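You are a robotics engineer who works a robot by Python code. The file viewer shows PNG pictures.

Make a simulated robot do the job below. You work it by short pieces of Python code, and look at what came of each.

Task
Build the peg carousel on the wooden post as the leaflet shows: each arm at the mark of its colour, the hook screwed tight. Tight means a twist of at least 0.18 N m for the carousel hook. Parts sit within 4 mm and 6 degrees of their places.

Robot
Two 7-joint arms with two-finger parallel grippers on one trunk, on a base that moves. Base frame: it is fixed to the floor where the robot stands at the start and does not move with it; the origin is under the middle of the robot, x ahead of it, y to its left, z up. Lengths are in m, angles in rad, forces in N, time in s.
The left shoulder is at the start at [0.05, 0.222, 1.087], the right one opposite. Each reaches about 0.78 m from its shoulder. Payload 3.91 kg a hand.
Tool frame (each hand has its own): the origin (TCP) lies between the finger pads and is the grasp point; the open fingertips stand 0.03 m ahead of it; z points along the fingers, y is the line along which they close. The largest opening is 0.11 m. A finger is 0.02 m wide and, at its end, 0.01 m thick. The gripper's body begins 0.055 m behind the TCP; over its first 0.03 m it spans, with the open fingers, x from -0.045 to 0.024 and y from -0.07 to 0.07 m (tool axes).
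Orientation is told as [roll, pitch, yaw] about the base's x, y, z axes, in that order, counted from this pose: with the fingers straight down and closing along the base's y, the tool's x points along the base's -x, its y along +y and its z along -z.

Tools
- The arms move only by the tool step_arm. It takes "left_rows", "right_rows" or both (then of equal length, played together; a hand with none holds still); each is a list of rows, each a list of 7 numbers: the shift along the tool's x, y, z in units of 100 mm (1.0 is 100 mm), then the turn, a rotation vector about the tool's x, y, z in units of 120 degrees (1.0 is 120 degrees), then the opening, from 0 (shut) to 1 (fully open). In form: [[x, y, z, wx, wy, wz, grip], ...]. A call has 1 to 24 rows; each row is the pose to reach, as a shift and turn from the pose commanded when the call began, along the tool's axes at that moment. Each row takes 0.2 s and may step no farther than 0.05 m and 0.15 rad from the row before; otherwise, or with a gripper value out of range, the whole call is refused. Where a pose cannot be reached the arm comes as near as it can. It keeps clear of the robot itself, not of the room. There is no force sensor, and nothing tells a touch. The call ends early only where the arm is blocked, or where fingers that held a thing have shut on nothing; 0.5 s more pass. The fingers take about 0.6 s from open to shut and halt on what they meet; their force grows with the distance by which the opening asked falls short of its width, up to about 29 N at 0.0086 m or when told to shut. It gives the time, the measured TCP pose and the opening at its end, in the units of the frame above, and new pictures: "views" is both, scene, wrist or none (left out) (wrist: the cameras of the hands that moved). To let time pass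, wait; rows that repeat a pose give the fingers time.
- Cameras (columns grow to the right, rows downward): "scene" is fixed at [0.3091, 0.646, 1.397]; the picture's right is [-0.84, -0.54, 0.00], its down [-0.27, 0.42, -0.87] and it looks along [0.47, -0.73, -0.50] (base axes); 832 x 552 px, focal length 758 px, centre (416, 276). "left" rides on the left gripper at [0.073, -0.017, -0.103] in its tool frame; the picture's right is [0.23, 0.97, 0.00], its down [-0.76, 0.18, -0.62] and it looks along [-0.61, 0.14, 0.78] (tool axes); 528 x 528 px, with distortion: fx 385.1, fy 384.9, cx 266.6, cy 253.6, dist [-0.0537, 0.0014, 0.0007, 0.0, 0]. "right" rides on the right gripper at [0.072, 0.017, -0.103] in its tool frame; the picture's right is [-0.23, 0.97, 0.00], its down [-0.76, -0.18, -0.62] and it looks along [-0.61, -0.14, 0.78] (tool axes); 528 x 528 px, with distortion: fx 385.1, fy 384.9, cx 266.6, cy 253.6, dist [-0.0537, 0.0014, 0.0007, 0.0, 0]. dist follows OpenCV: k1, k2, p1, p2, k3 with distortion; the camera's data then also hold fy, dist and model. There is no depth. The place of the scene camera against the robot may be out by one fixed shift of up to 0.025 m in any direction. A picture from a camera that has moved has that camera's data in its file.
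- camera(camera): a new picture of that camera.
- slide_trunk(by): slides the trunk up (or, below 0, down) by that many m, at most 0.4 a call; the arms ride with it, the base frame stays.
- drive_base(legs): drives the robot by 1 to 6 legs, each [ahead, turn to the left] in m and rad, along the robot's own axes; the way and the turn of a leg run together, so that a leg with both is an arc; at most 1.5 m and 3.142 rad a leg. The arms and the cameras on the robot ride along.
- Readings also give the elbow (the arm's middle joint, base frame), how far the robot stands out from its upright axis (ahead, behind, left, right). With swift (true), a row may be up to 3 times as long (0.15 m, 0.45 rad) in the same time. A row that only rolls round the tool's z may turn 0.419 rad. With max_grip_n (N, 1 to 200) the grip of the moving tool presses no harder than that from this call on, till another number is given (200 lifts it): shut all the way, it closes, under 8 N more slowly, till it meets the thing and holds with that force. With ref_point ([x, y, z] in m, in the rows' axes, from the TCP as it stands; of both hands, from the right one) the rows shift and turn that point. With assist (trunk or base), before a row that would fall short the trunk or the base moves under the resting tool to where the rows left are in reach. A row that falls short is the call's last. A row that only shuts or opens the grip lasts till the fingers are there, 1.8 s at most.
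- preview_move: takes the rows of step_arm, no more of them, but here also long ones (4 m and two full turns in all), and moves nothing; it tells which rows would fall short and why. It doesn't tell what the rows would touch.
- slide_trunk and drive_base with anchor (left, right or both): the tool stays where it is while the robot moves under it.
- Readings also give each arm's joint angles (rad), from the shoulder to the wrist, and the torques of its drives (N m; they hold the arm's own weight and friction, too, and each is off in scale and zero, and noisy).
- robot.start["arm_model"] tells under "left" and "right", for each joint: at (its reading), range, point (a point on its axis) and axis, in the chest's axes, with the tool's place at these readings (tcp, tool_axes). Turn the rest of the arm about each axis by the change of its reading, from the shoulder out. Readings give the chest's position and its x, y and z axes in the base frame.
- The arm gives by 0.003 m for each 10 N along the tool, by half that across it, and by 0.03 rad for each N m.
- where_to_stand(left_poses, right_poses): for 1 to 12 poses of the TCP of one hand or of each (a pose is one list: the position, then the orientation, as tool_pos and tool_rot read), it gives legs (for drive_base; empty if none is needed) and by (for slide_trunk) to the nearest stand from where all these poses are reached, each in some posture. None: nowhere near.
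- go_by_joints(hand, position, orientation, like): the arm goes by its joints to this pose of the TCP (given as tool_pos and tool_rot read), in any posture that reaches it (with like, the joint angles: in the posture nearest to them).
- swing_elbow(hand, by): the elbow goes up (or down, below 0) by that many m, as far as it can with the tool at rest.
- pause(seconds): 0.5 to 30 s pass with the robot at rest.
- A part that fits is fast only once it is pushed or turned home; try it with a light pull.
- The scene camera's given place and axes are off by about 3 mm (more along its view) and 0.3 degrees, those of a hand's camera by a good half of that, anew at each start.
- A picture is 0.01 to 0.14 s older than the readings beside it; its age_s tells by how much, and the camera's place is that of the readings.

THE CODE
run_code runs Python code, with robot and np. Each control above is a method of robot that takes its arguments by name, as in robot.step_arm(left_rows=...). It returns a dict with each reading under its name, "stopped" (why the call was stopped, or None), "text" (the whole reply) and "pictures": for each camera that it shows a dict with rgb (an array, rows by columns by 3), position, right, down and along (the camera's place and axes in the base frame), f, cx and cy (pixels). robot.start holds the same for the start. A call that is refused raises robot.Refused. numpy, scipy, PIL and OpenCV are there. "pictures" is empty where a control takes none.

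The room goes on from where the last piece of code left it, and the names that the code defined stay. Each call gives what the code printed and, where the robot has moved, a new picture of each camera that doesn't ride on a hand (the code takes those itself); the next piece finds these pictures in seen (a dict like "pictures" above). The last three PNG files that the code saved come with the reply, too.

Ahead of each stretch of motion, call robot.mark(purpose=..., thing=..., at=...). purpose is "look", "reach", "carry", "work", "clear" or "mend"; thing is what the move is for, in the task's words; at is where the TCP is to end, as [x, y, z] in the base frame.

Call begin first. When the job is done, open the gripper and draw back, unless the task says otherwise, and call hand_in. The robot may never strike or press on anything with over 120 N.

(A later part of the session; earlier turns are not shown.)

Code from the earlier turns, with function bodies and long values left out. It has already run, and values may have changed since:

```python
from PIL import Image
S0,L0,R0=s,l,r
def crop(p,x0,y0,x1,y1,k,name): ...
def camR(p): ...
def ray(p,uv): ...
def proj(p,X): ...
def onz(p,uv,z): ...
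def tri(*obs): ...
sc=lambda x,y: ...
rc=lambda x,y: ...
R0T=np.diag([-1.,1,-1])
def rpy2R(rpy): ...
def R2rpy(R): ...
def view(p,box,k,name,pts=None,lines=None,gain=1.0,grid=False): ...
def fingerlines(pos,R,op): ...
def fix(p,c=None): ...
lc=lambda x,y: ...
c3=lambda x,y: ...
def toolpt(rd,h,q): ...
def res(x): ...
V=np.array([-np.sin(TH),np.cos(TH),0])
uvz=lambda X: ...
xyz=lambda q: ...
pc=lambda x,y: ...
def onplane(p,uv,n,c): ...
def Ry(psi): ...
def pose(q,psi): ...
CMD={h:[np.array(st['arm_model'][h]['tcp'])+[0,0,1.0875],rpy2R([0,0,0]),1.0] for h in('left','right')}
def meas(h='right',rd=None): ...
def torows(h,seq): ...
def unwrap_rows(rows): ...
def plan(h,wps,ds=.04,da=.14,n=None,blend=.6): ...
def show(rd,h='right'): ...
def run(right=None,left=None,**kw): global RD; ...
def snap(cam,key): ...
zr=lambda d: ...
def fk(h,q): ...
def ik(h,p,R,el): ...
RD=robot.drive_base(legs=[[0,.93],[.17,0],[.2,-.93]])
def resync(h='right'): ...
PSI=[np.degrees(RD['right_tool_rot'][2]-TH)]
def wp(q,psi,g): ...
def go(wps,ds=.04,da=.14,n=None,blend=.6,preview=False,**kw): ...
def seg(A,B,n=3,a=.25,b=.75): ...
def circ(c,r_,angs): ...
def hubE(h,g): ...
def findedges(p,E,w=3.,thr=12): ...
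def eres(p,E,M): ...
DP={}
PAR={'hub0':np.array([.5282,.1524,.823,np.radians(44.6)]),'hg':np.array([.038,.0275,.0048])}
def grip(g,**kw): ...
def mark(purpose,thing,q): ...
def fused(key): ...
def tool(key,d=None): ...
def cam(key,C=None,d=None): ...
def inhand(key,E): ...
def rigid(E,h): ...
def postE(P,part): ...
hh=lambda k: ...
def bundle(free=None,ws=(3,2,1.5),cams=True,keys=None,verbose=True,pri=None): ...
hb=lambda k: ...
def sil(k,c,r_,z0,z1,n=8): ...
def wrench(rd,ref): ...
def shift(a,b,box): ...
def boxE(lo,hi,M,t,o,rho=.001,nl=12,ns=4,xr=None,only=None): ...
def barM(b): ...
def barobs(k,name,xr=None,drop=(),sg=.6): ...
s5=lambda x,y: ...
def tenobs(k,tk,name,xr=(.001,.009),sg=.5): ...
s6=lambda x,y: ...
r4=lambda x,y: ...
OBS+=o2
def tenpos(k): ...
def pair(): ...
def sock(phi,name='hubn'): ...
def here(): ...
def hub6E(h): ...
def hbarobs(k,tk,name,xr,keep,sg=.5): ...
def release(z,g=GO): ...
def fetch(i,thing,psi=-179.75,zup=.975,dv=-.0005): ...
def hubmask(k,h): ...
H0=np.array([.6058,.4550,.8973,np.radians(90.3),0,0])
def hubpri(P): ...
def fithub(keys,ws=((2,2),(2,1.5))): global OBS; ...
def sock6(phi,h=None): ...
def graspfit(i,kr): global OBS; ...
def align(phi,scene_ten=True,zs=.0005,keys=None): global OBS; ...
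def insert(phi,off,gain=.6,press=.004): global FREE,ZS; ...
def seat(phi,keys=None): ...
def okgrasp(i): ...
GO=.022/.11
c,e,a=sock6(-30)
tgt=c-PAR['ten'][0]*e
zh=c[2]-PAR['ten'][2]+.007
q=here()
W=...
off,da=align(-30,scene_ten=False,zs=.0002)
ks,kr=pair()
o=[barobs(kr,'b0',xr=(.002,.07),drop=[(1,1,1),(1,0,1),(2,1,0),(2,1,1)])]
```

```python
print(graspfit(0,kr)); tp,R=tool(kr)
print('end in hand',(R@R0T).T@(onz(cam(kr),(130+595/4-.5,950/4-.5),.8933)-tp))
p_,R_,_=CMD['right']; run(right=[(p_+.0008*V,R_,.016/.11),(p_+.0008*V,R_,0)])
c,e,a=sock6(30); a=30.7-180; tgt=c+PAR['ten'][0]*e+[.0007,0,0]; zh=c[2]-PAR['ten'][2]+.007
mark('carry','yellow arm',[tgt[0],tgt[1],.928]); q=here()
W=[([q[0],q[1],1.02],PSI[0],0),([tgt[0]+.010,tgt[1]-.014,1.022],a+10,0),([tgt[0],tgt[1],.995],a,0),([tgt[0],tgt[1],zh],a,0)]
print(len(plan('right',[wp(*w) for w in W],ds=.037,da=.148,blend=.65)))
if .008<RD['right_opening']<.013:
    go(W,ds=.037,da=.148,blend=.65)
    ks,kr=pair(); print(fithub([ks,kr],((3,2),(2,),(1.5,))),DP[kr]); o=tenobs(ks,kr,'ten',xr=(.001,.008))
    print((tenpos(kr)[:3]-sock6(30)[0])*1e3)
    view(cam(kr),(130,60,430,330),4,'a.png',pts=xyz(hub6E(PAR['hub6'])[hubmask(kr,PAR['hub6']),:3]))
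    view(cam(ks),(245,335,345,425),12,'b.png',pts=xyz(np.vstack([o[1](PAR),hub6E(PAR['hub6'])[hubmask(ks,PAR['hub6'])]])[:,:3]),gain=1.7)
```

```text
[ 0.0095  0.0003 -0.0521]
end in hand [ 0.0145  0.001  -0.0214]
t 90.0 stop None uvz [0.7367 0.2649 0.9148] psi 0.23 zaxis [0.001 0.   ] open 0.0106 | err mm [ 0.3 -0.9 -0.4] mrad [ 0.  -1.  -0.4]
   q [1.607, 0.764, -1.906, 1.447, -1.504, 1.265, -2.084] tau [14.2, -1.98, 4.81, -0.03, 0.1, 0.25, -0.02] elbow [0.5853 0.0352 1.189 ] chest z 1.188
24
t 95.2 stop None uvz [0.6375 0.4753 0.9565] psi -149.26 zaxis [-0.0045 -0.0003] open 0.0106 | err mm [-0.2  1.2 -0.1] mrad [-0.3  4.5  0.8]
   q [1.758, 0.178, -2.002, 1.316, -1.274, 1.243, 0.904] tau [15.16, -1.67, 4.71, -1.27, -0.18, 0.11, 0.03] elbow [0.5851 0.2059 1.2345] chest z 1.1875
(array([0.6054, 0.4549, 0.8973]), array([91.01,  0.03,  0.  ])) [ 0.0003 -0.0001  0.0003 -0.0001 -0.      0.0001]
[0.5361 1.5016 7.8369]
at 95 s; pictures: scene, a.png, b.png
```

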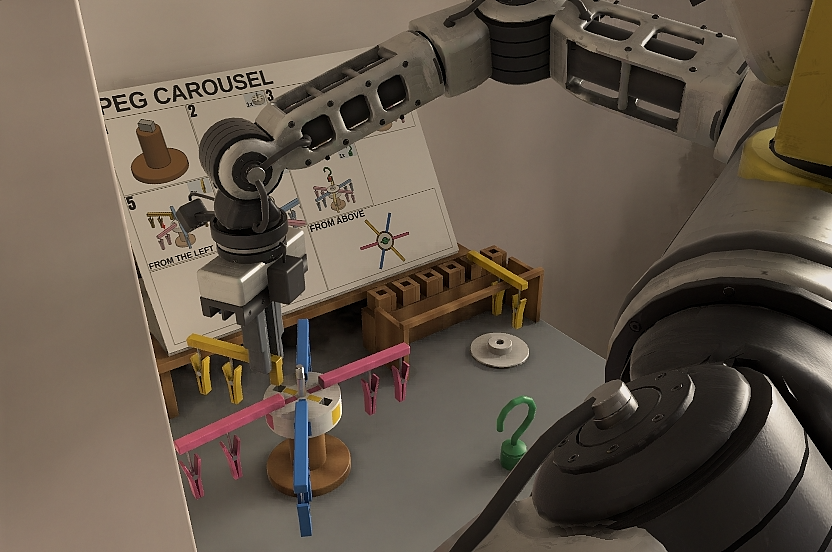

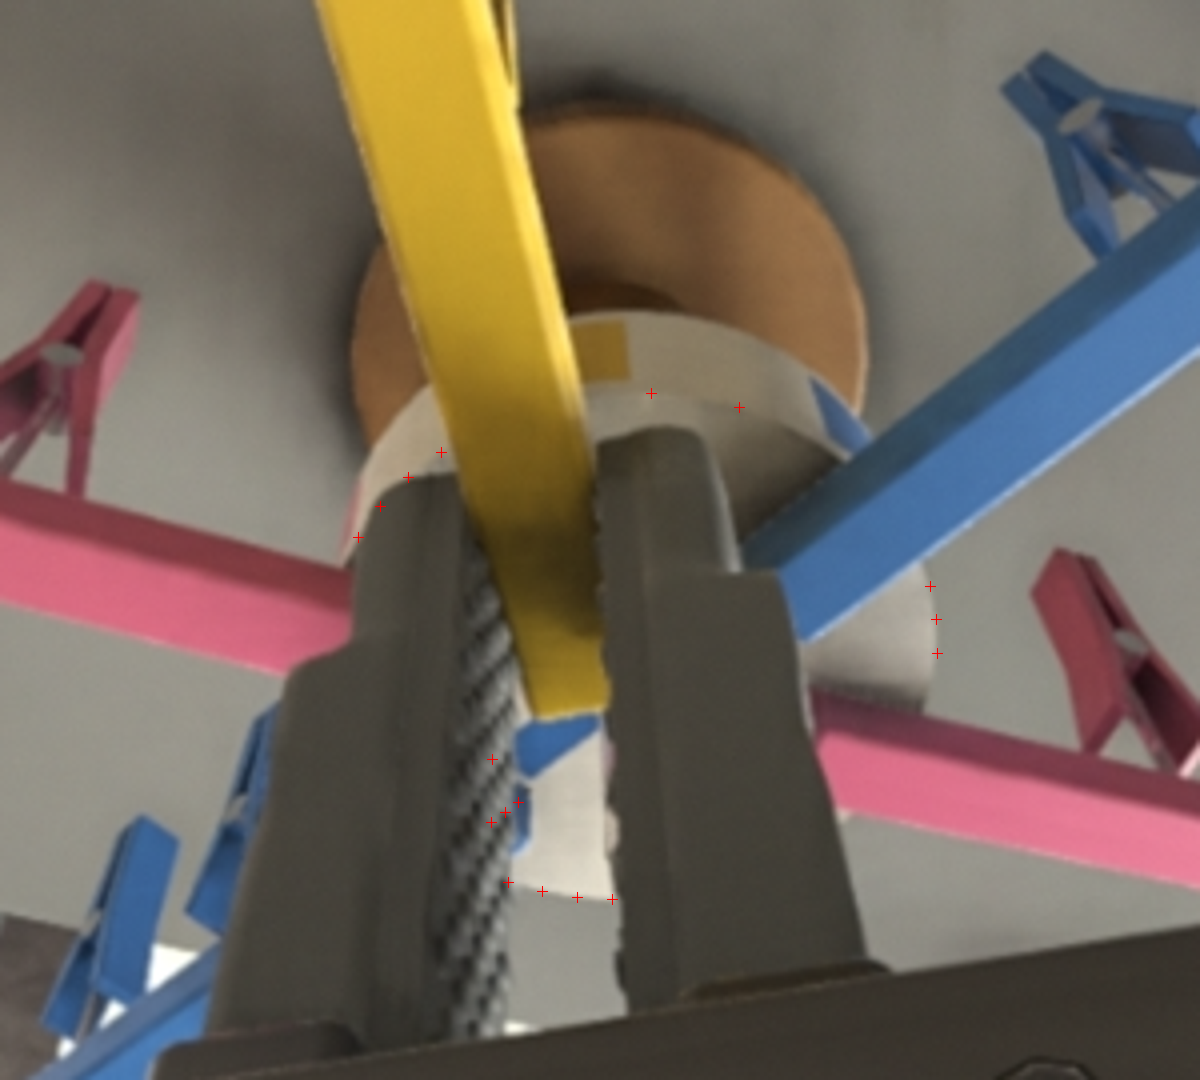

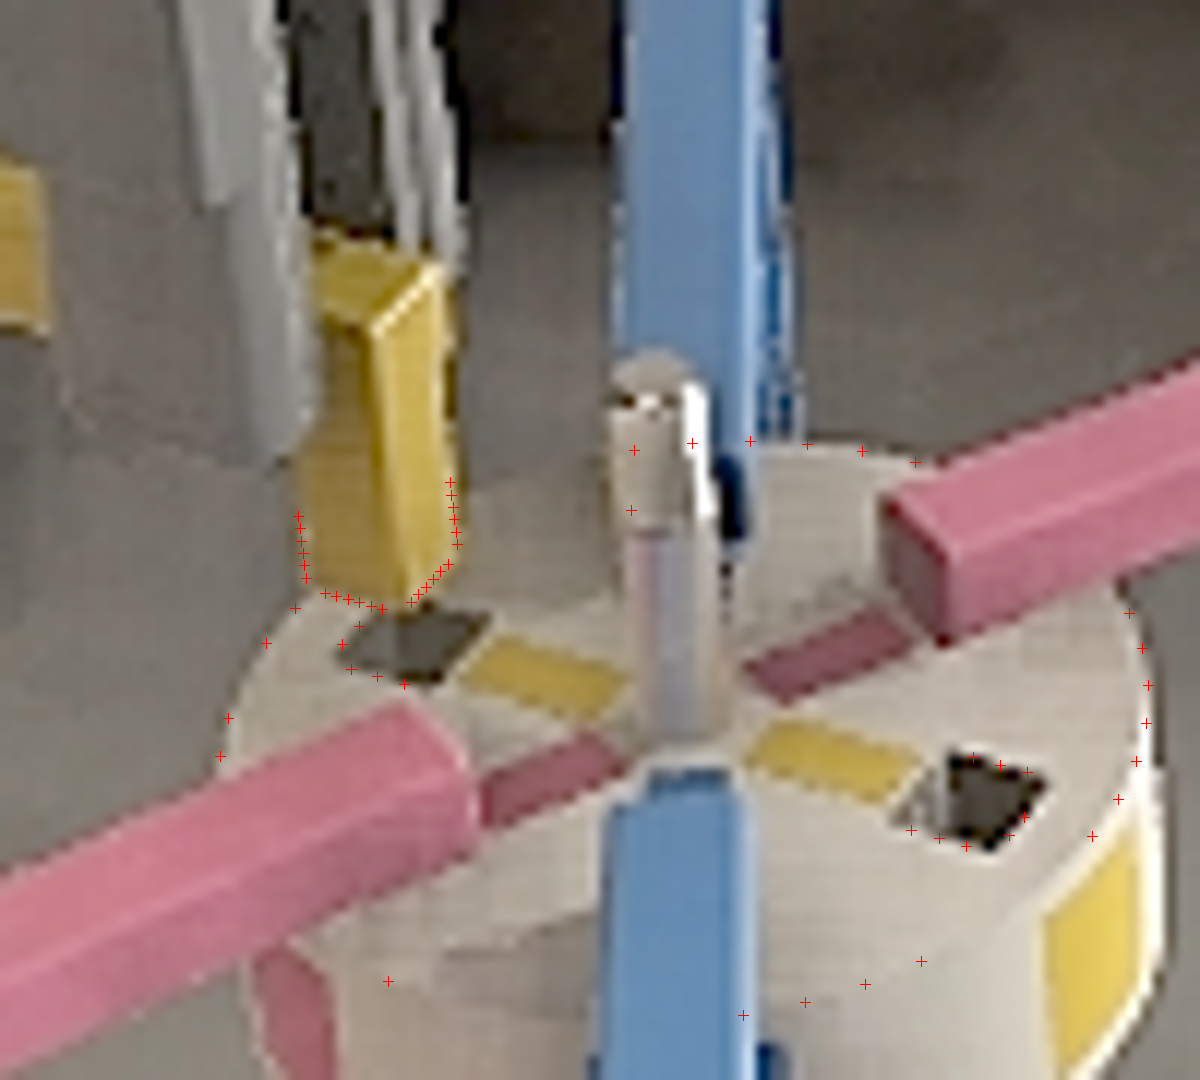

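```python
def align_s(phi,keys=None):
    global OBS
    ks,kr=keys or pair(); t0=np.array([.0093,.0004,-.0525])
    fithub([ks,kr],((3,2),(1.5,)))
    for o in OBS:
        if o[0]==kr:
            uv=proj(cam(kr),xyz(hub6E(PAR['hub6'])[:,:3])); o[3]=o[3]&(np.arange(120)<48)&(uv[:,0]>260)
    o=tenobs(ks,kr,'ten',xr=(.001,.008)); OBS.append(o)
    bundle(free=['hub6','ten'],cams='pose',keys=[ks,kr],ws=(2,1.5,1.2),verbose=False,pri=[hubpri,lambda P:(P['ten']-t0)/np.array([.0005,.0001,.0003])])
    t=tenpos(kr); c,e,a=sock6(phi)
    print(kr,'hub',PAR['hub6'][:3],np.degrees(PAR['hub6'][3:]).round(2),'ten',PAR['ten'],'offset mm',((t[:3]-c)*1e3).round(2),'DP',(DP[kr]*1e3).round(1))
    view(cam(ks),(245,335,345,425),9,'b.png',pts=xyz(np.vstack([o[1](PAR),hub6E(PAR['hub6'])[hubmask(ks,PAR['hub6'])]])[:,:3]),gain=1.7)
    return t[:3]-c
off=align_s(30,(ks,kr))
go([(here()-[.7*off[0],.7*off[1],off[2]-.0025],PSI[0],0)],ds=.01)
off=align_s(30)
if np.linalg.norm(off[:2])<.001:
    insert(30,off); d=seat(30)
```

```text
R33 hub [0.6054 0.455  0.8974] [90.91 -0.14 -0.03] ten [ 0.0092  0.0004 -0.0525] offset mm [0.68 1.29 7.33] DP [ 0.1 -0.3  0.2 -0.1  0.   0.1]
t 96.1 stop None uvz [0.6359 0.4728 0.9503] psi -149.14 zaxis [-0.0039 -0.0012] open 0.0106 | err mm [-1.4 -0.4 -1.4] mrad [-1.2  3.9  2.8]
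   q [1.749, 0.182, -2.007, 1.318, -1.283, 1.234, 0.904] tau [15.8, -1.34, 5.03, -1.27, -0.09, 0.1, 0.04] elbow [0.5809 0.2057 1.2318] chest z 1.1875
R34 hub [0.6056 0.4549 0.8973] [91.1  -0.07 -0.2 ] ten [ 0.0088  0.0004 -0.0523] offset mm [0.47 0.01 1.51] DP [ 0.5  0.1  0.6  0.  -0.1 -0. ]
t 97.3 stop None uvz [0.6365 0.4736 0.9445] psi -149.14 zaxis [-0.0022 -0.0002] open 0.0106 | err mm [-0.6  0.4 -0.1] mrad [-0.2  2.2  2.8]
   q [1.737, 0.18, -2.014, 1.318, -1.292, 1.22, 0.908] tau [15.05, -1.93, 4.61, -1.23, -0.15, 0.09, 0.04] elbow [0.5849 0.2064 1.2273] chest z 1.1875
(array([-0.2, -1.2,  1.9]), array([ 0.21,  0.03, -0.  ]))
t 98.9 stop None uvz [0.6373 0.4742 0.9285] psi -149.14 zaxis [-0.0022 -0.0002] open 0.0106 | err mm [0.2 1.  3.4] mrad [-0.2  2.2  2.8]
   q [1.705, 0.171, -2.025, 1.302, -1.309, 1.199, 0.904] tau [12.15, -1.6, 3.02, -0.14, -0.11, -0.12, 0.04] elbow [0.5874 0.2078 1.2178] chest z 1.1876
(array([1.2, 0.3, 8.5]), array([-0.26,  0.26, -0.  ]))
R35 hub [0.6059 0.4552 0.898 ] deg [90.83 -0.48  2.03] tenon in hub mm [  1.34   0.6  -20.49] tcp [0.6375 0.4745 0.9288]
at 99 s; pictures: scene, b.png, a.png
```

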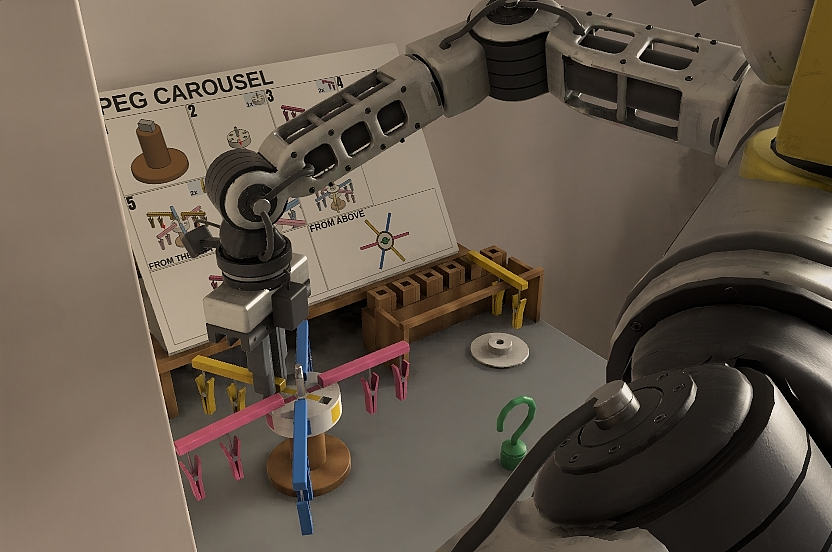

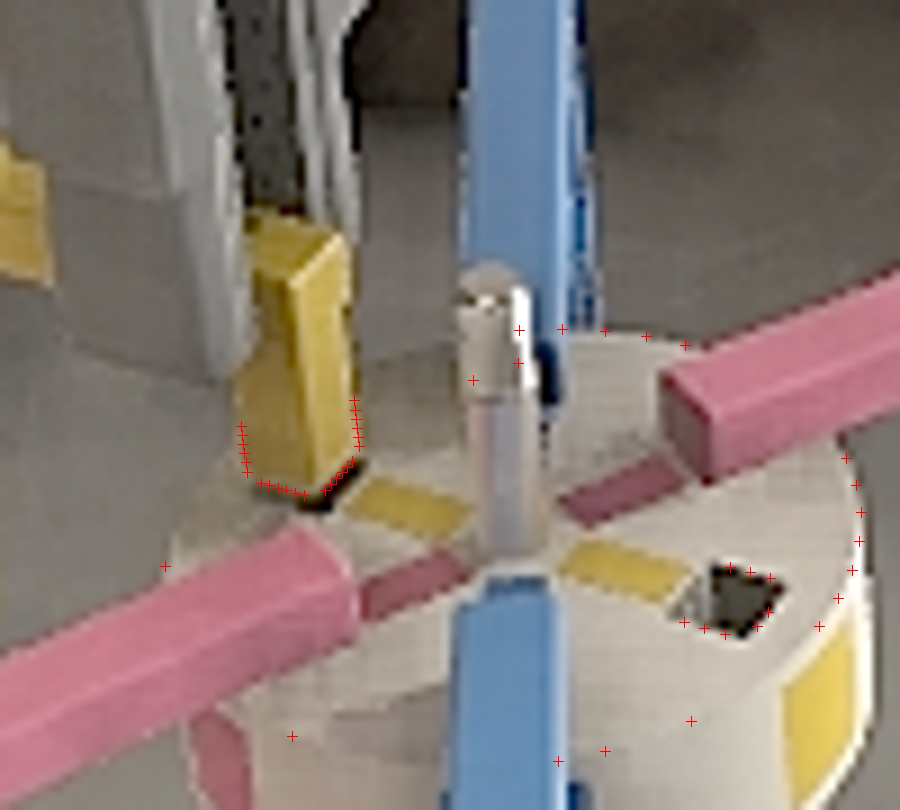

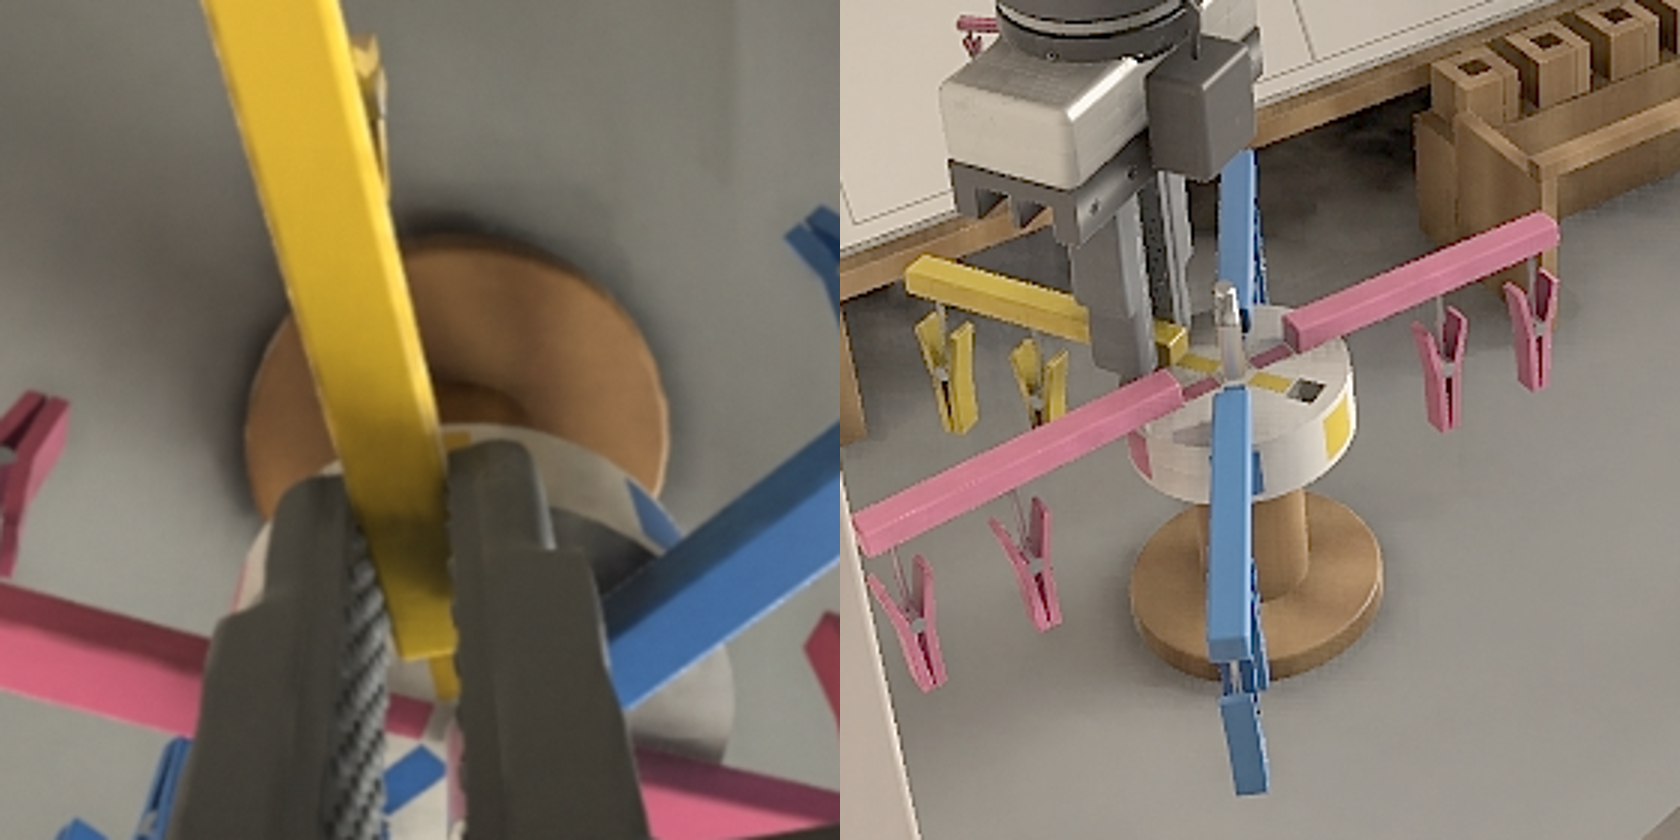

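```python
mark('clear','yellow arm',here()+[0,0,.05])
release(ZS-.0003,GO)
fetch(4,'yellow arm',dv=.0003,zup=.985)
ks,kr=pair(); PAR['hub6']=H0.copy(); print(fithub([ks],((2,2),(2,2),(1.5,)))); print(graspfit(4,kr))
assert okgrasp(4)
grip(0)
c,e,a=sock6(-150); tgt=c-PAR['ten'][0]*e; zh=c[2]-PAR['ten'][2]+.005
mark('carry','yellow arm',[tgt[0],tgt[1],.928]); q=here()
W=[([q[0],q[1],1.012],PSI[0],0),([.715,.16,1.028],-175,0),([tgt[0]+.003,tgt[1]-.008,1.02],a-1,0),([tgt[0],tgt[1],.985],a,0),([tgt[0],tgt[1],zh],a,0)]
if .008<RD['right_opening']<.013:
    go(W,ds=.03,blend=.7)
    off,da=align(-150,scene_ten=False,zs=.0003)
```

```text
t 99.8 stop None uvz [0.6357 0.4734 0.9284] psi -149.14 zaxis [-0.0039 -0.0012] open 0.022 | err mm [-1.4  0.2 -0.4] mrad [-1.2  3.9  2.8]
   q [1.707, 0.171, -2.025, 1.307, -1.309, 1.199, 0.908] tau [14.92, -0.79, 4.64, -1.2, -0.11, 0.07, 0.05] elbow [0.5863 0.2091 1.2209] chest z 1.1874
t 103.6 stop None uvz [0.7369 0.1151 0.9145] psi 180.48 zaxis [-0.007   0.0029] open 0.022 | err mm [-0.1  1.7 -0.7] mrad [3. 7. 4.]
   q [1.766, 1.126, -2.114, 1.55, -1.468, 1.211, 0.768] tau [11.69, -3.83, 4.92, -0.3, -0.12, 0.19, 0.02] elbow [ 0.5312 -0.0635  1.2082] chest z 1.188
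(array([0.6054, 0.4547, 0.8973]), array([89.9 , -0.04,  0.25]))
[-0.01    0.0003 -0.0521]
t 104.2 stop None uvz [0.7368 0.1147 0.9145] psi 180.37 zaxis [-0.007  0.001] open 0.011 | err mm [-0.1  1.3 -0.7] mrad [1. 7. 2.]
   q [1.766, 1.127, -2.114, 1.55, -1.468, 1.211, 0.768] tau [11.35, -5.35, 5.11, 0.11, 0.1, 0.04, 0.03] elbow [ 0.5319 -0.0601  1.2074] chest z 1.188
t 108.5 stop None uvz [0.5732 0.4352 0.9546] psi -150.00 zaxis [-0.0017 -0.001 ] open 0.011 | err mm [ 0.2 -0.9  0.1] mrad [-1.   1.7  1.8]
   q [1.766, 0.325, -1.95, 1.703, -1.419, 1.239, 1.189] tau [14.03, -1.56, 5.13, -0.83, -0.16, 0.06, 0.05] elbow [0.5906 0.1642 1.2373] chest z 1.1874
R37 hub [0.606  0.4543 0.897 ] [89.93 -0.    0.08] ten [-0.01    0.0006 -0.0521] offset mm [ 0.62 -0.22  6.44] deg 0.03 DP [ 0.5  0.4  1.2  0.2 -0.4  0.1]
at 109 s; pictures: scene, alR37.png
```

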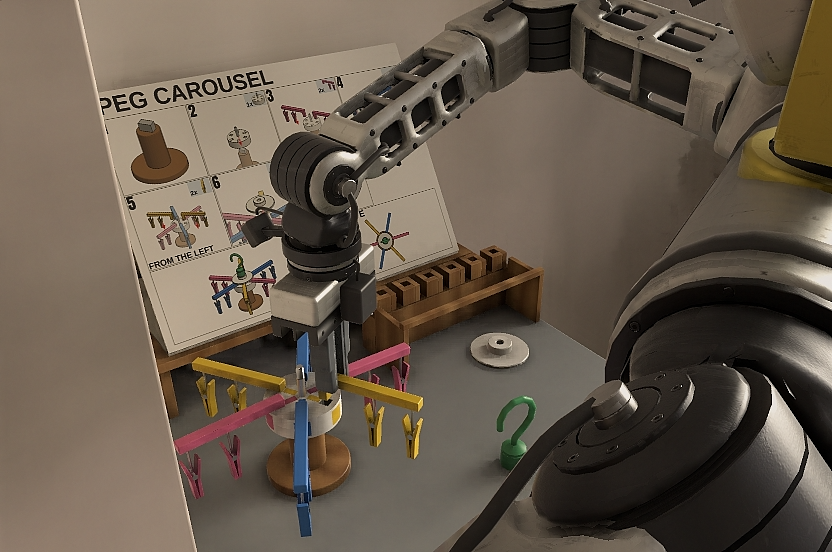

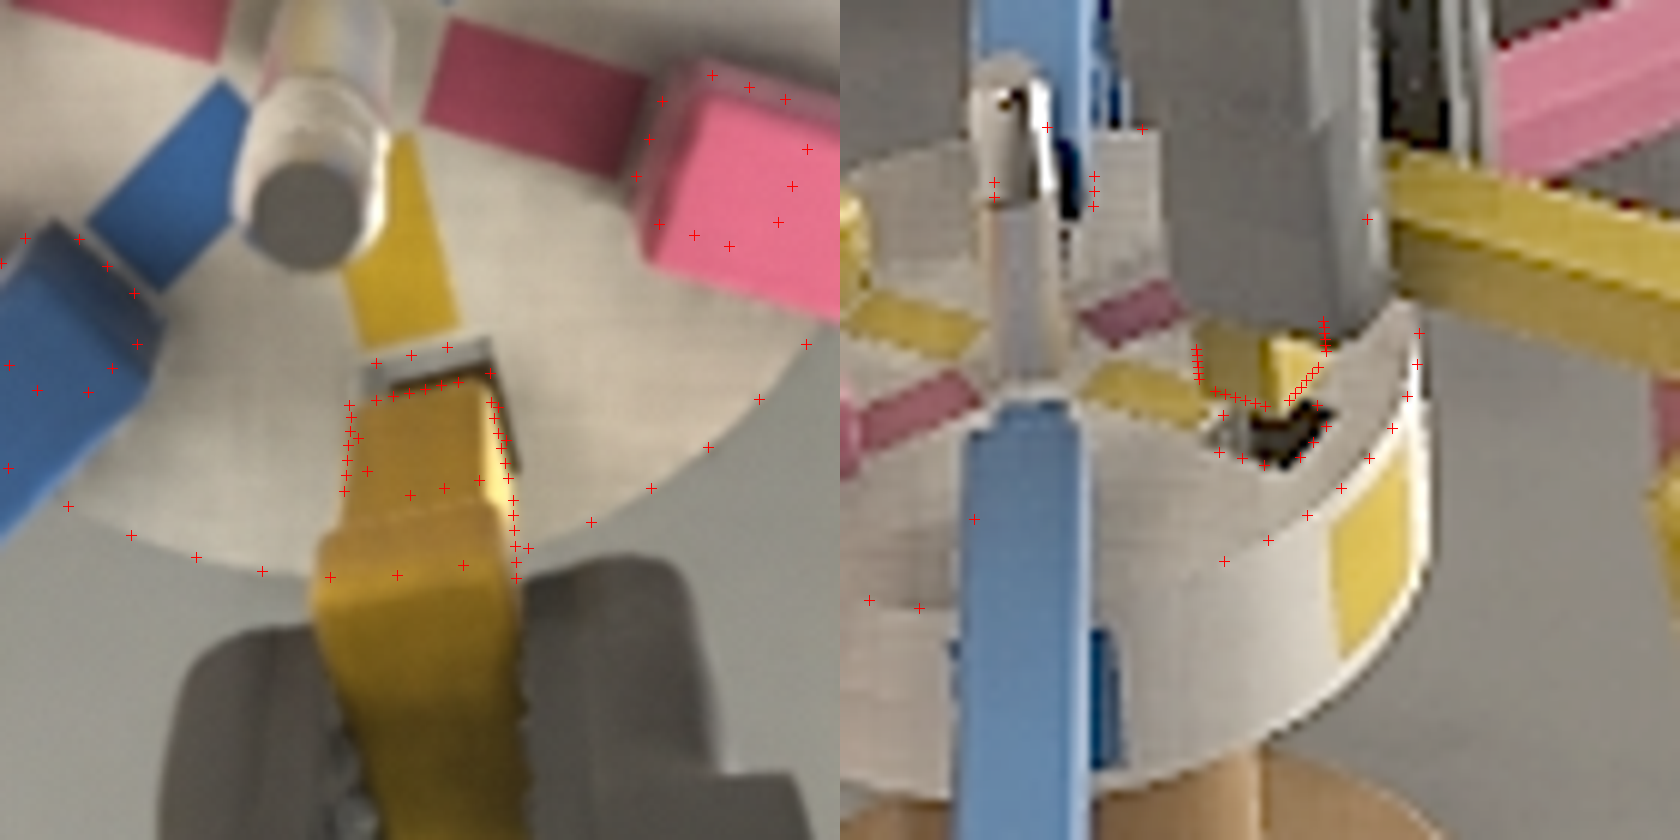

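```python
PAR['hub6'][3]=np.radians(91.2); H0[3]=np.radians(90.8)
off,da=align(-150,scene_ten=False,zs=.0003,keys=('S37','R37'))
go([(here()-[.6*off[0],.6*off[1],off[2]-.0025],PSI[0]-.7*da,0)],ds=.01)
off,da=align(-150,scene_ten=False,zs=.0002)
if np.linalg.norm(off[:2])<.001:
    insert(-150,off); d=seat(-150)
```

```text
R37 hub [0.6059 0.4543 0.897 ] [89.71 -0.06  0.09] ten [-0.01    0.0006 -0.0522] offset mm [ 0.63 -0.35  6.31] deg 0.25 DP [ 0.5  0.4  1.2  0.2 -0.4  0.1]
t 109.6 stop None uvz [0.5718 0.4357 0.9497] psi -150.00 zaxis [-0.0017 -0.001 ] open 0.011 | err mm [-0.8 -0.6 -1. ] mrad [-1.   1.7  4.9]
   q [1.758, 0.321, -1.955, 1.702, -1.426, 1.232, 1.192] tau [13.33, -1.94, 5.25, -0.52, -0.17, 0.09, 0.05] elbow [0.5941 0.1615 1.2369] chest z 1.1874
R38 hub [0.6053 0.4548 0.8973] [92.33 -0.13  0.3 ] ten [-0.0099  0.0002 -0.0522] offset mm [-0.36  0.89  1.09] deg -2.36 DP [ 0.5  0.1  0.5  0.1 -0.3  0.1]
t 110.5 stop None uvz [0.572  0.4361 0.9443] psi -150.00 zaxis [-0.0017 -0.001 ] open 0.011 | err mm [-0.7  0.4  0.3] mrad [-1.   1.7  4.9]
   q [1.745, 0.321, -1.962, 1.7, -1.438, 1.222, 1.192] tau [13.6, -2.22, 5.05, -0.77, -0.09, 0.11, 0.01] elbow [0.5912 0.1638 1.2316] chest z 1.1874
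(array([-0.7, -0.6,  0.1]), array([ 0.16, -0.2 , -0.04]))
t 112.0 stop None uvz [0.5721 0.436  0.9288] psi -149.89 zaxis [ 0.0014 -0.0004] open 0.011 | err mm [-0.6  0.3  4.3] mrad [-0.4 -1.4  6.9]
   q [1.717, 0.312, -1.979, 1.689, -1.47, 1.197, 1.201] tau [10.89, -2.76, 3.17, -0.17, -0.29, -0.37, 0.04] elbow [0.5938 0.164  1.2199] chest z 1.1876
(array([ 0.3, -1.6,  8.7]), array([-0.14,  0.13, -0.01]))
R39 hub [0.6052 0.4547 0.8977] deg [90.26 -0.79 -0.07] tenon in hub mm [ -0.36   0.1  -20.9 ] tcp [0.5723 0.4359 0.9291]
at 112 s; pictures: scene, alR37.png, alR38.png, a.png
```

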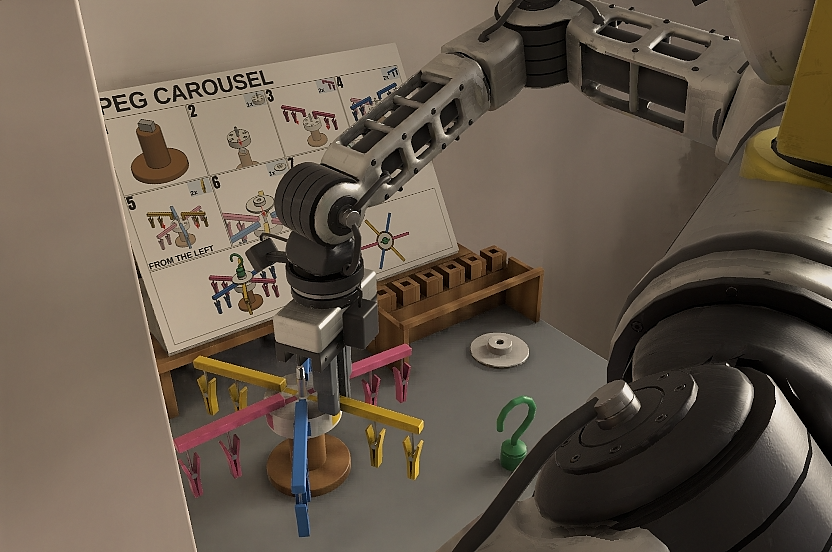

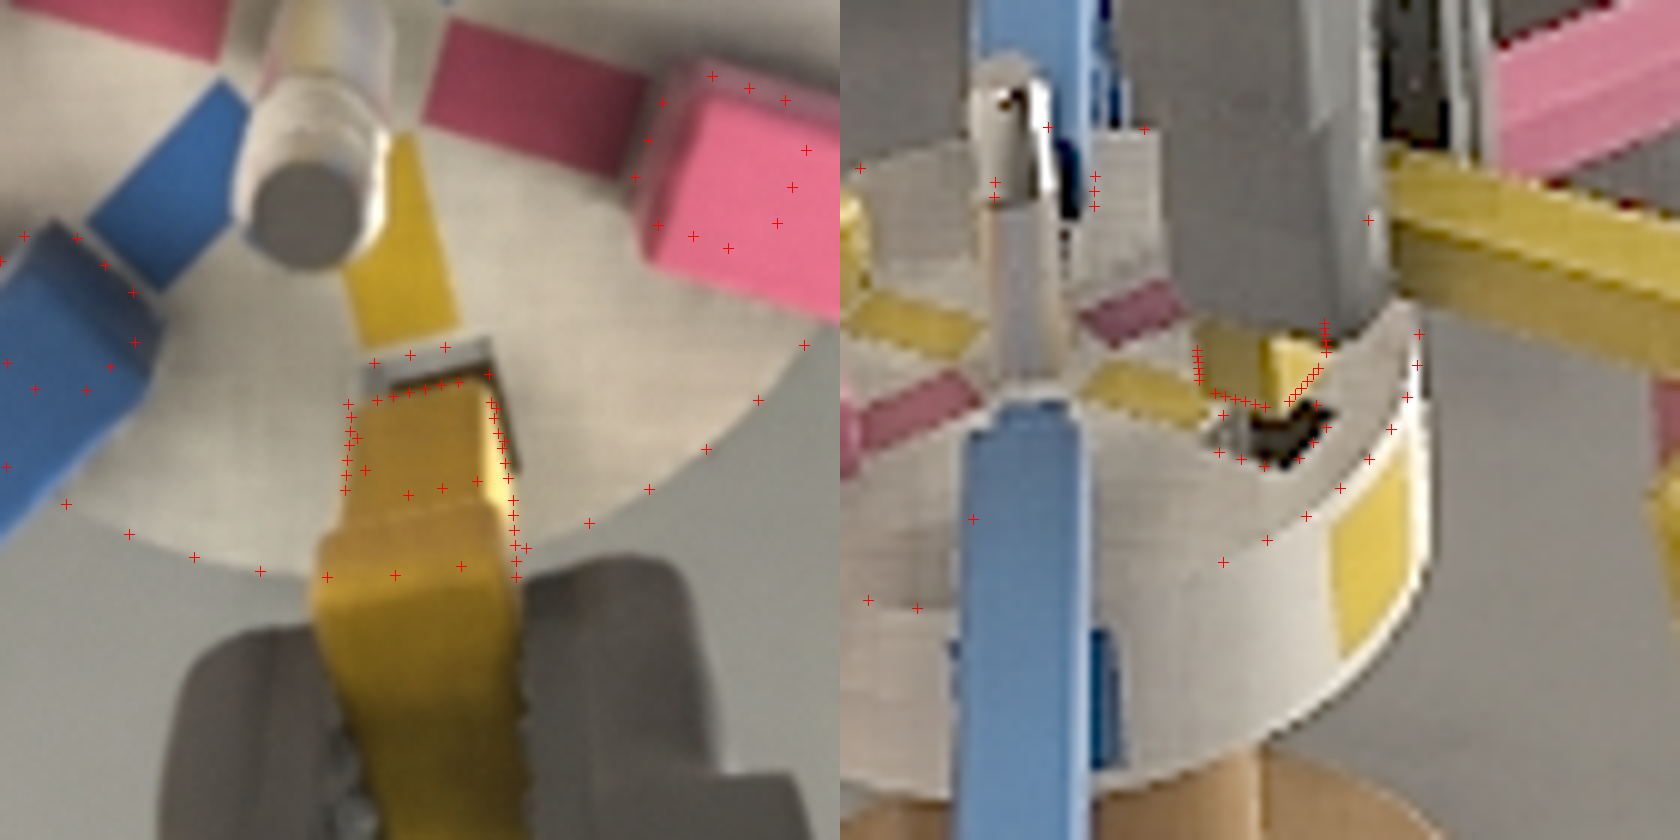

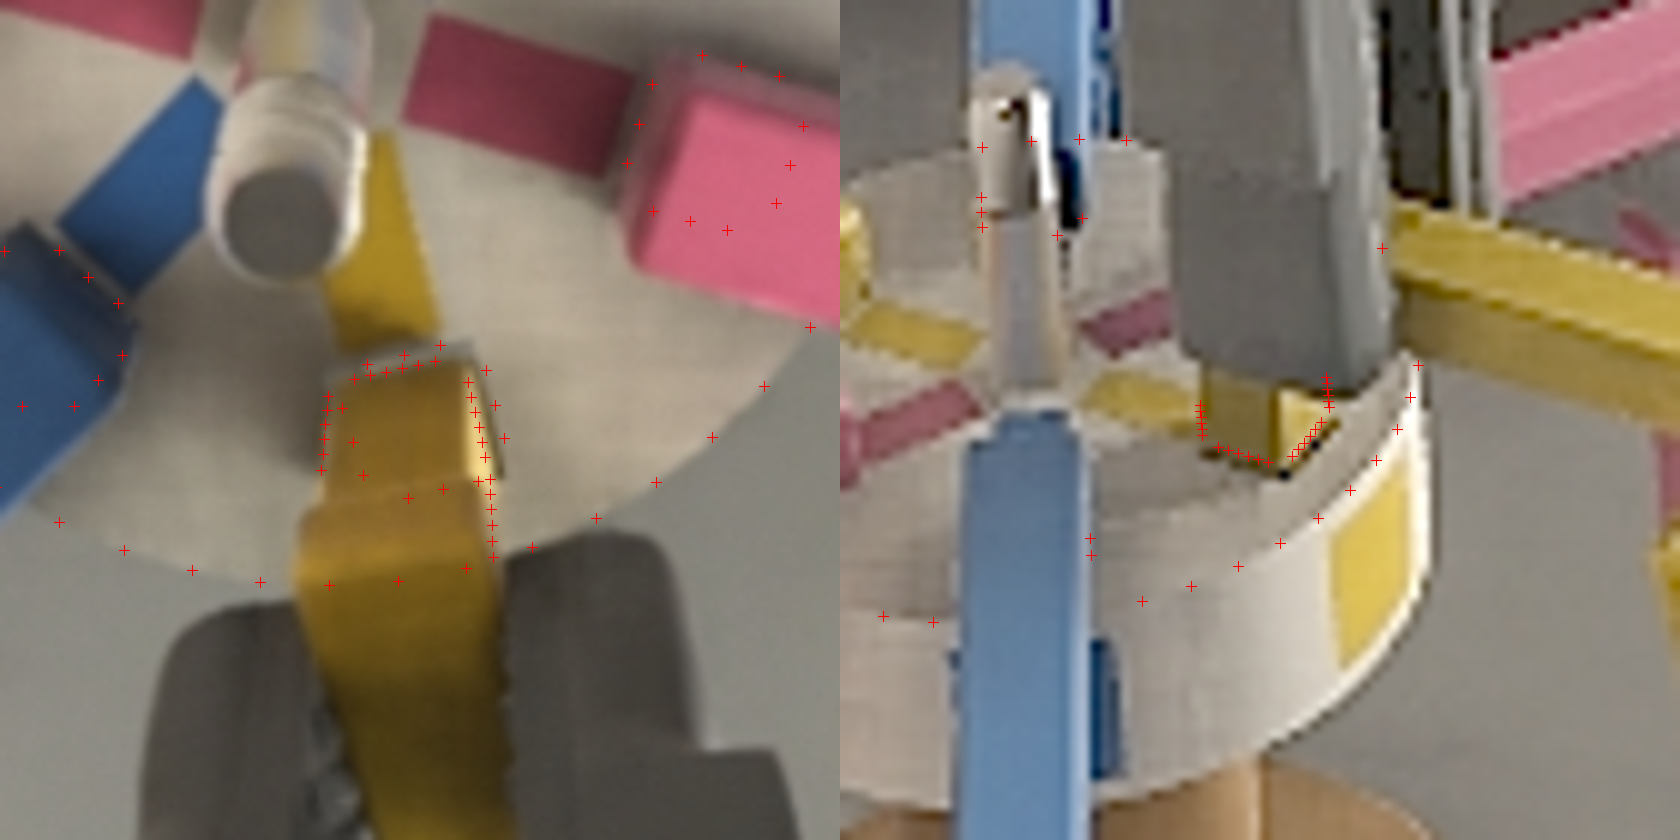

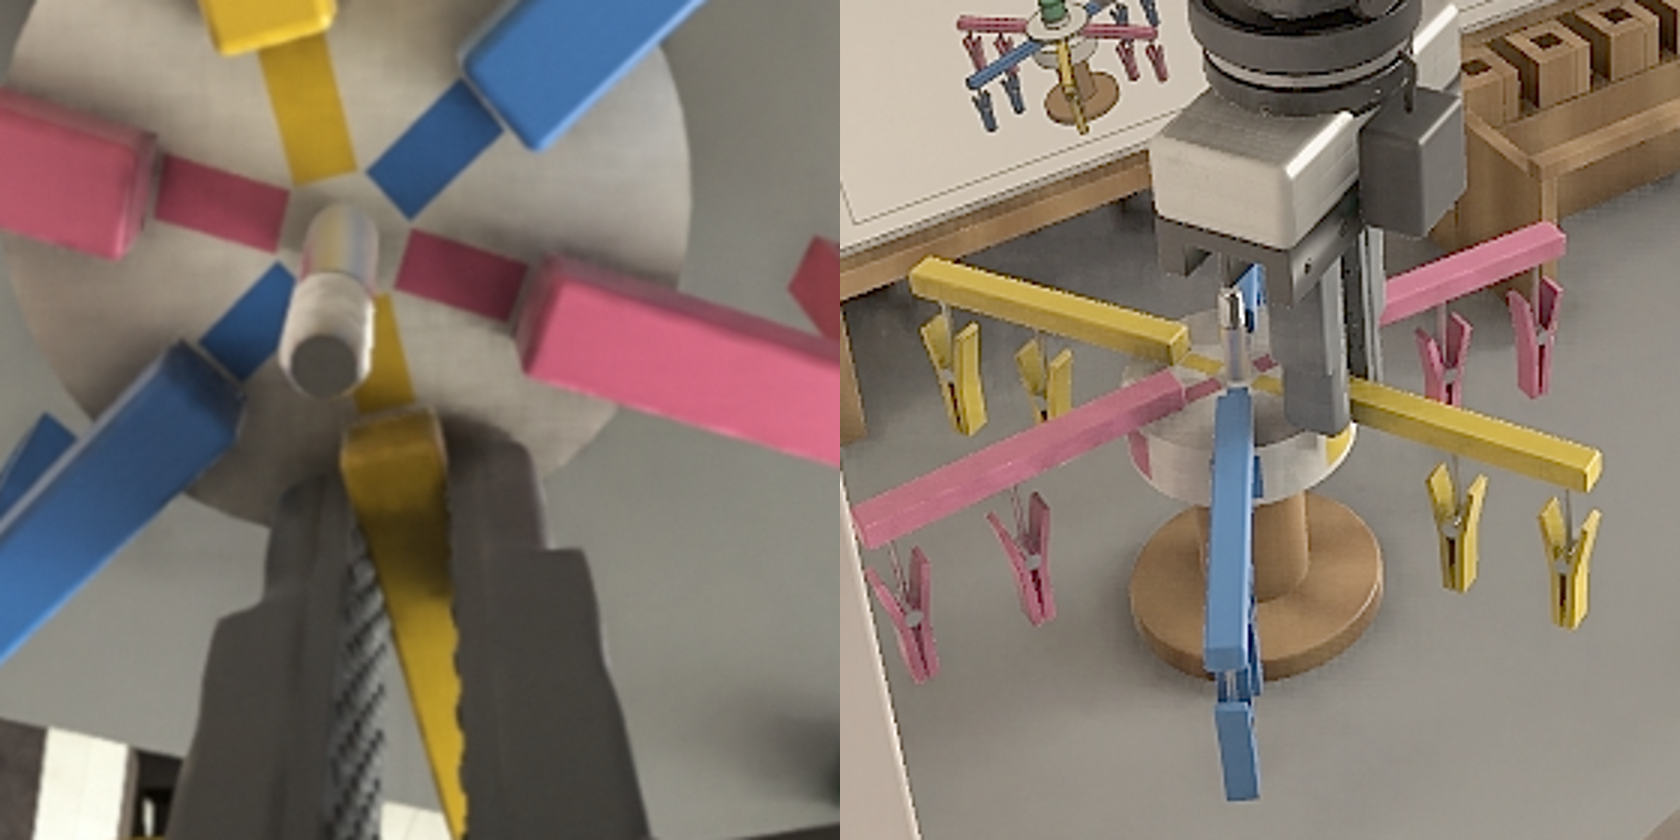

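```python
def washE(w,g,part=None):
    c=np.array(w[:3]); A=np.arange(0,360,10.)
    return np.vstack([circ(c,g[0],A[::2]),circ(c,g[1],A),circ(c-[0,0,g[3]],g[2],A)])
PAR['w0']=uvz(PAR['wash']); PAR['wg']=np.array([.0047,.0155,.0375,.012])
OBS+=[[k,lambda P:washE(P['w0'],P['wg']),.5,None] for k in('S39','R0','R2')]
bundle(free=['w0','wg'],cams=False,keys=['S39','R0','R2'],ws=(2.5,1.5),verbose=False); print(PAR['w0'],PAR['wg'])
E=xyz(np.vstack([washE(PAR['w0'],PAR['wg']),circ([*PAR['w0'][:2],.7985],PAR['wg'][2],np.r_[60:220:10])])[:,:3])
rail=[xyz([[u_,.06,z_],[u_,.28,z_]]) for u_,z_ in((.667,.8835),(.678,.8835),(.667,.8755))]
view(cam('S39'),(380,240,560,380),8,'a.png',pts=E,lines=rail,gain=1.7)
view(cam('R2'),(245,125,355,225),8,'b.png',pts=E)
A=view(cam('S39'),(485,390,545,480),10,'c.png',gain=1.7);B=view(cam('R3'),(0,40,90,175),6.66,'c.png');B2=view(L0,(180,150,240,240),10,'c.png')
C_=Image.new('RGB',(1800,900));C_.paste(A,(0,0));C_.paste(B,(600,0));C_.paste(B2,(1200,0));C_.save('c.png')
```

```text
[0.6453 0.1471 0.8141] [0.0046 0.0157 0.039  0.011 ]
at 112 s; pictures: a.png, b.png, c.png
```

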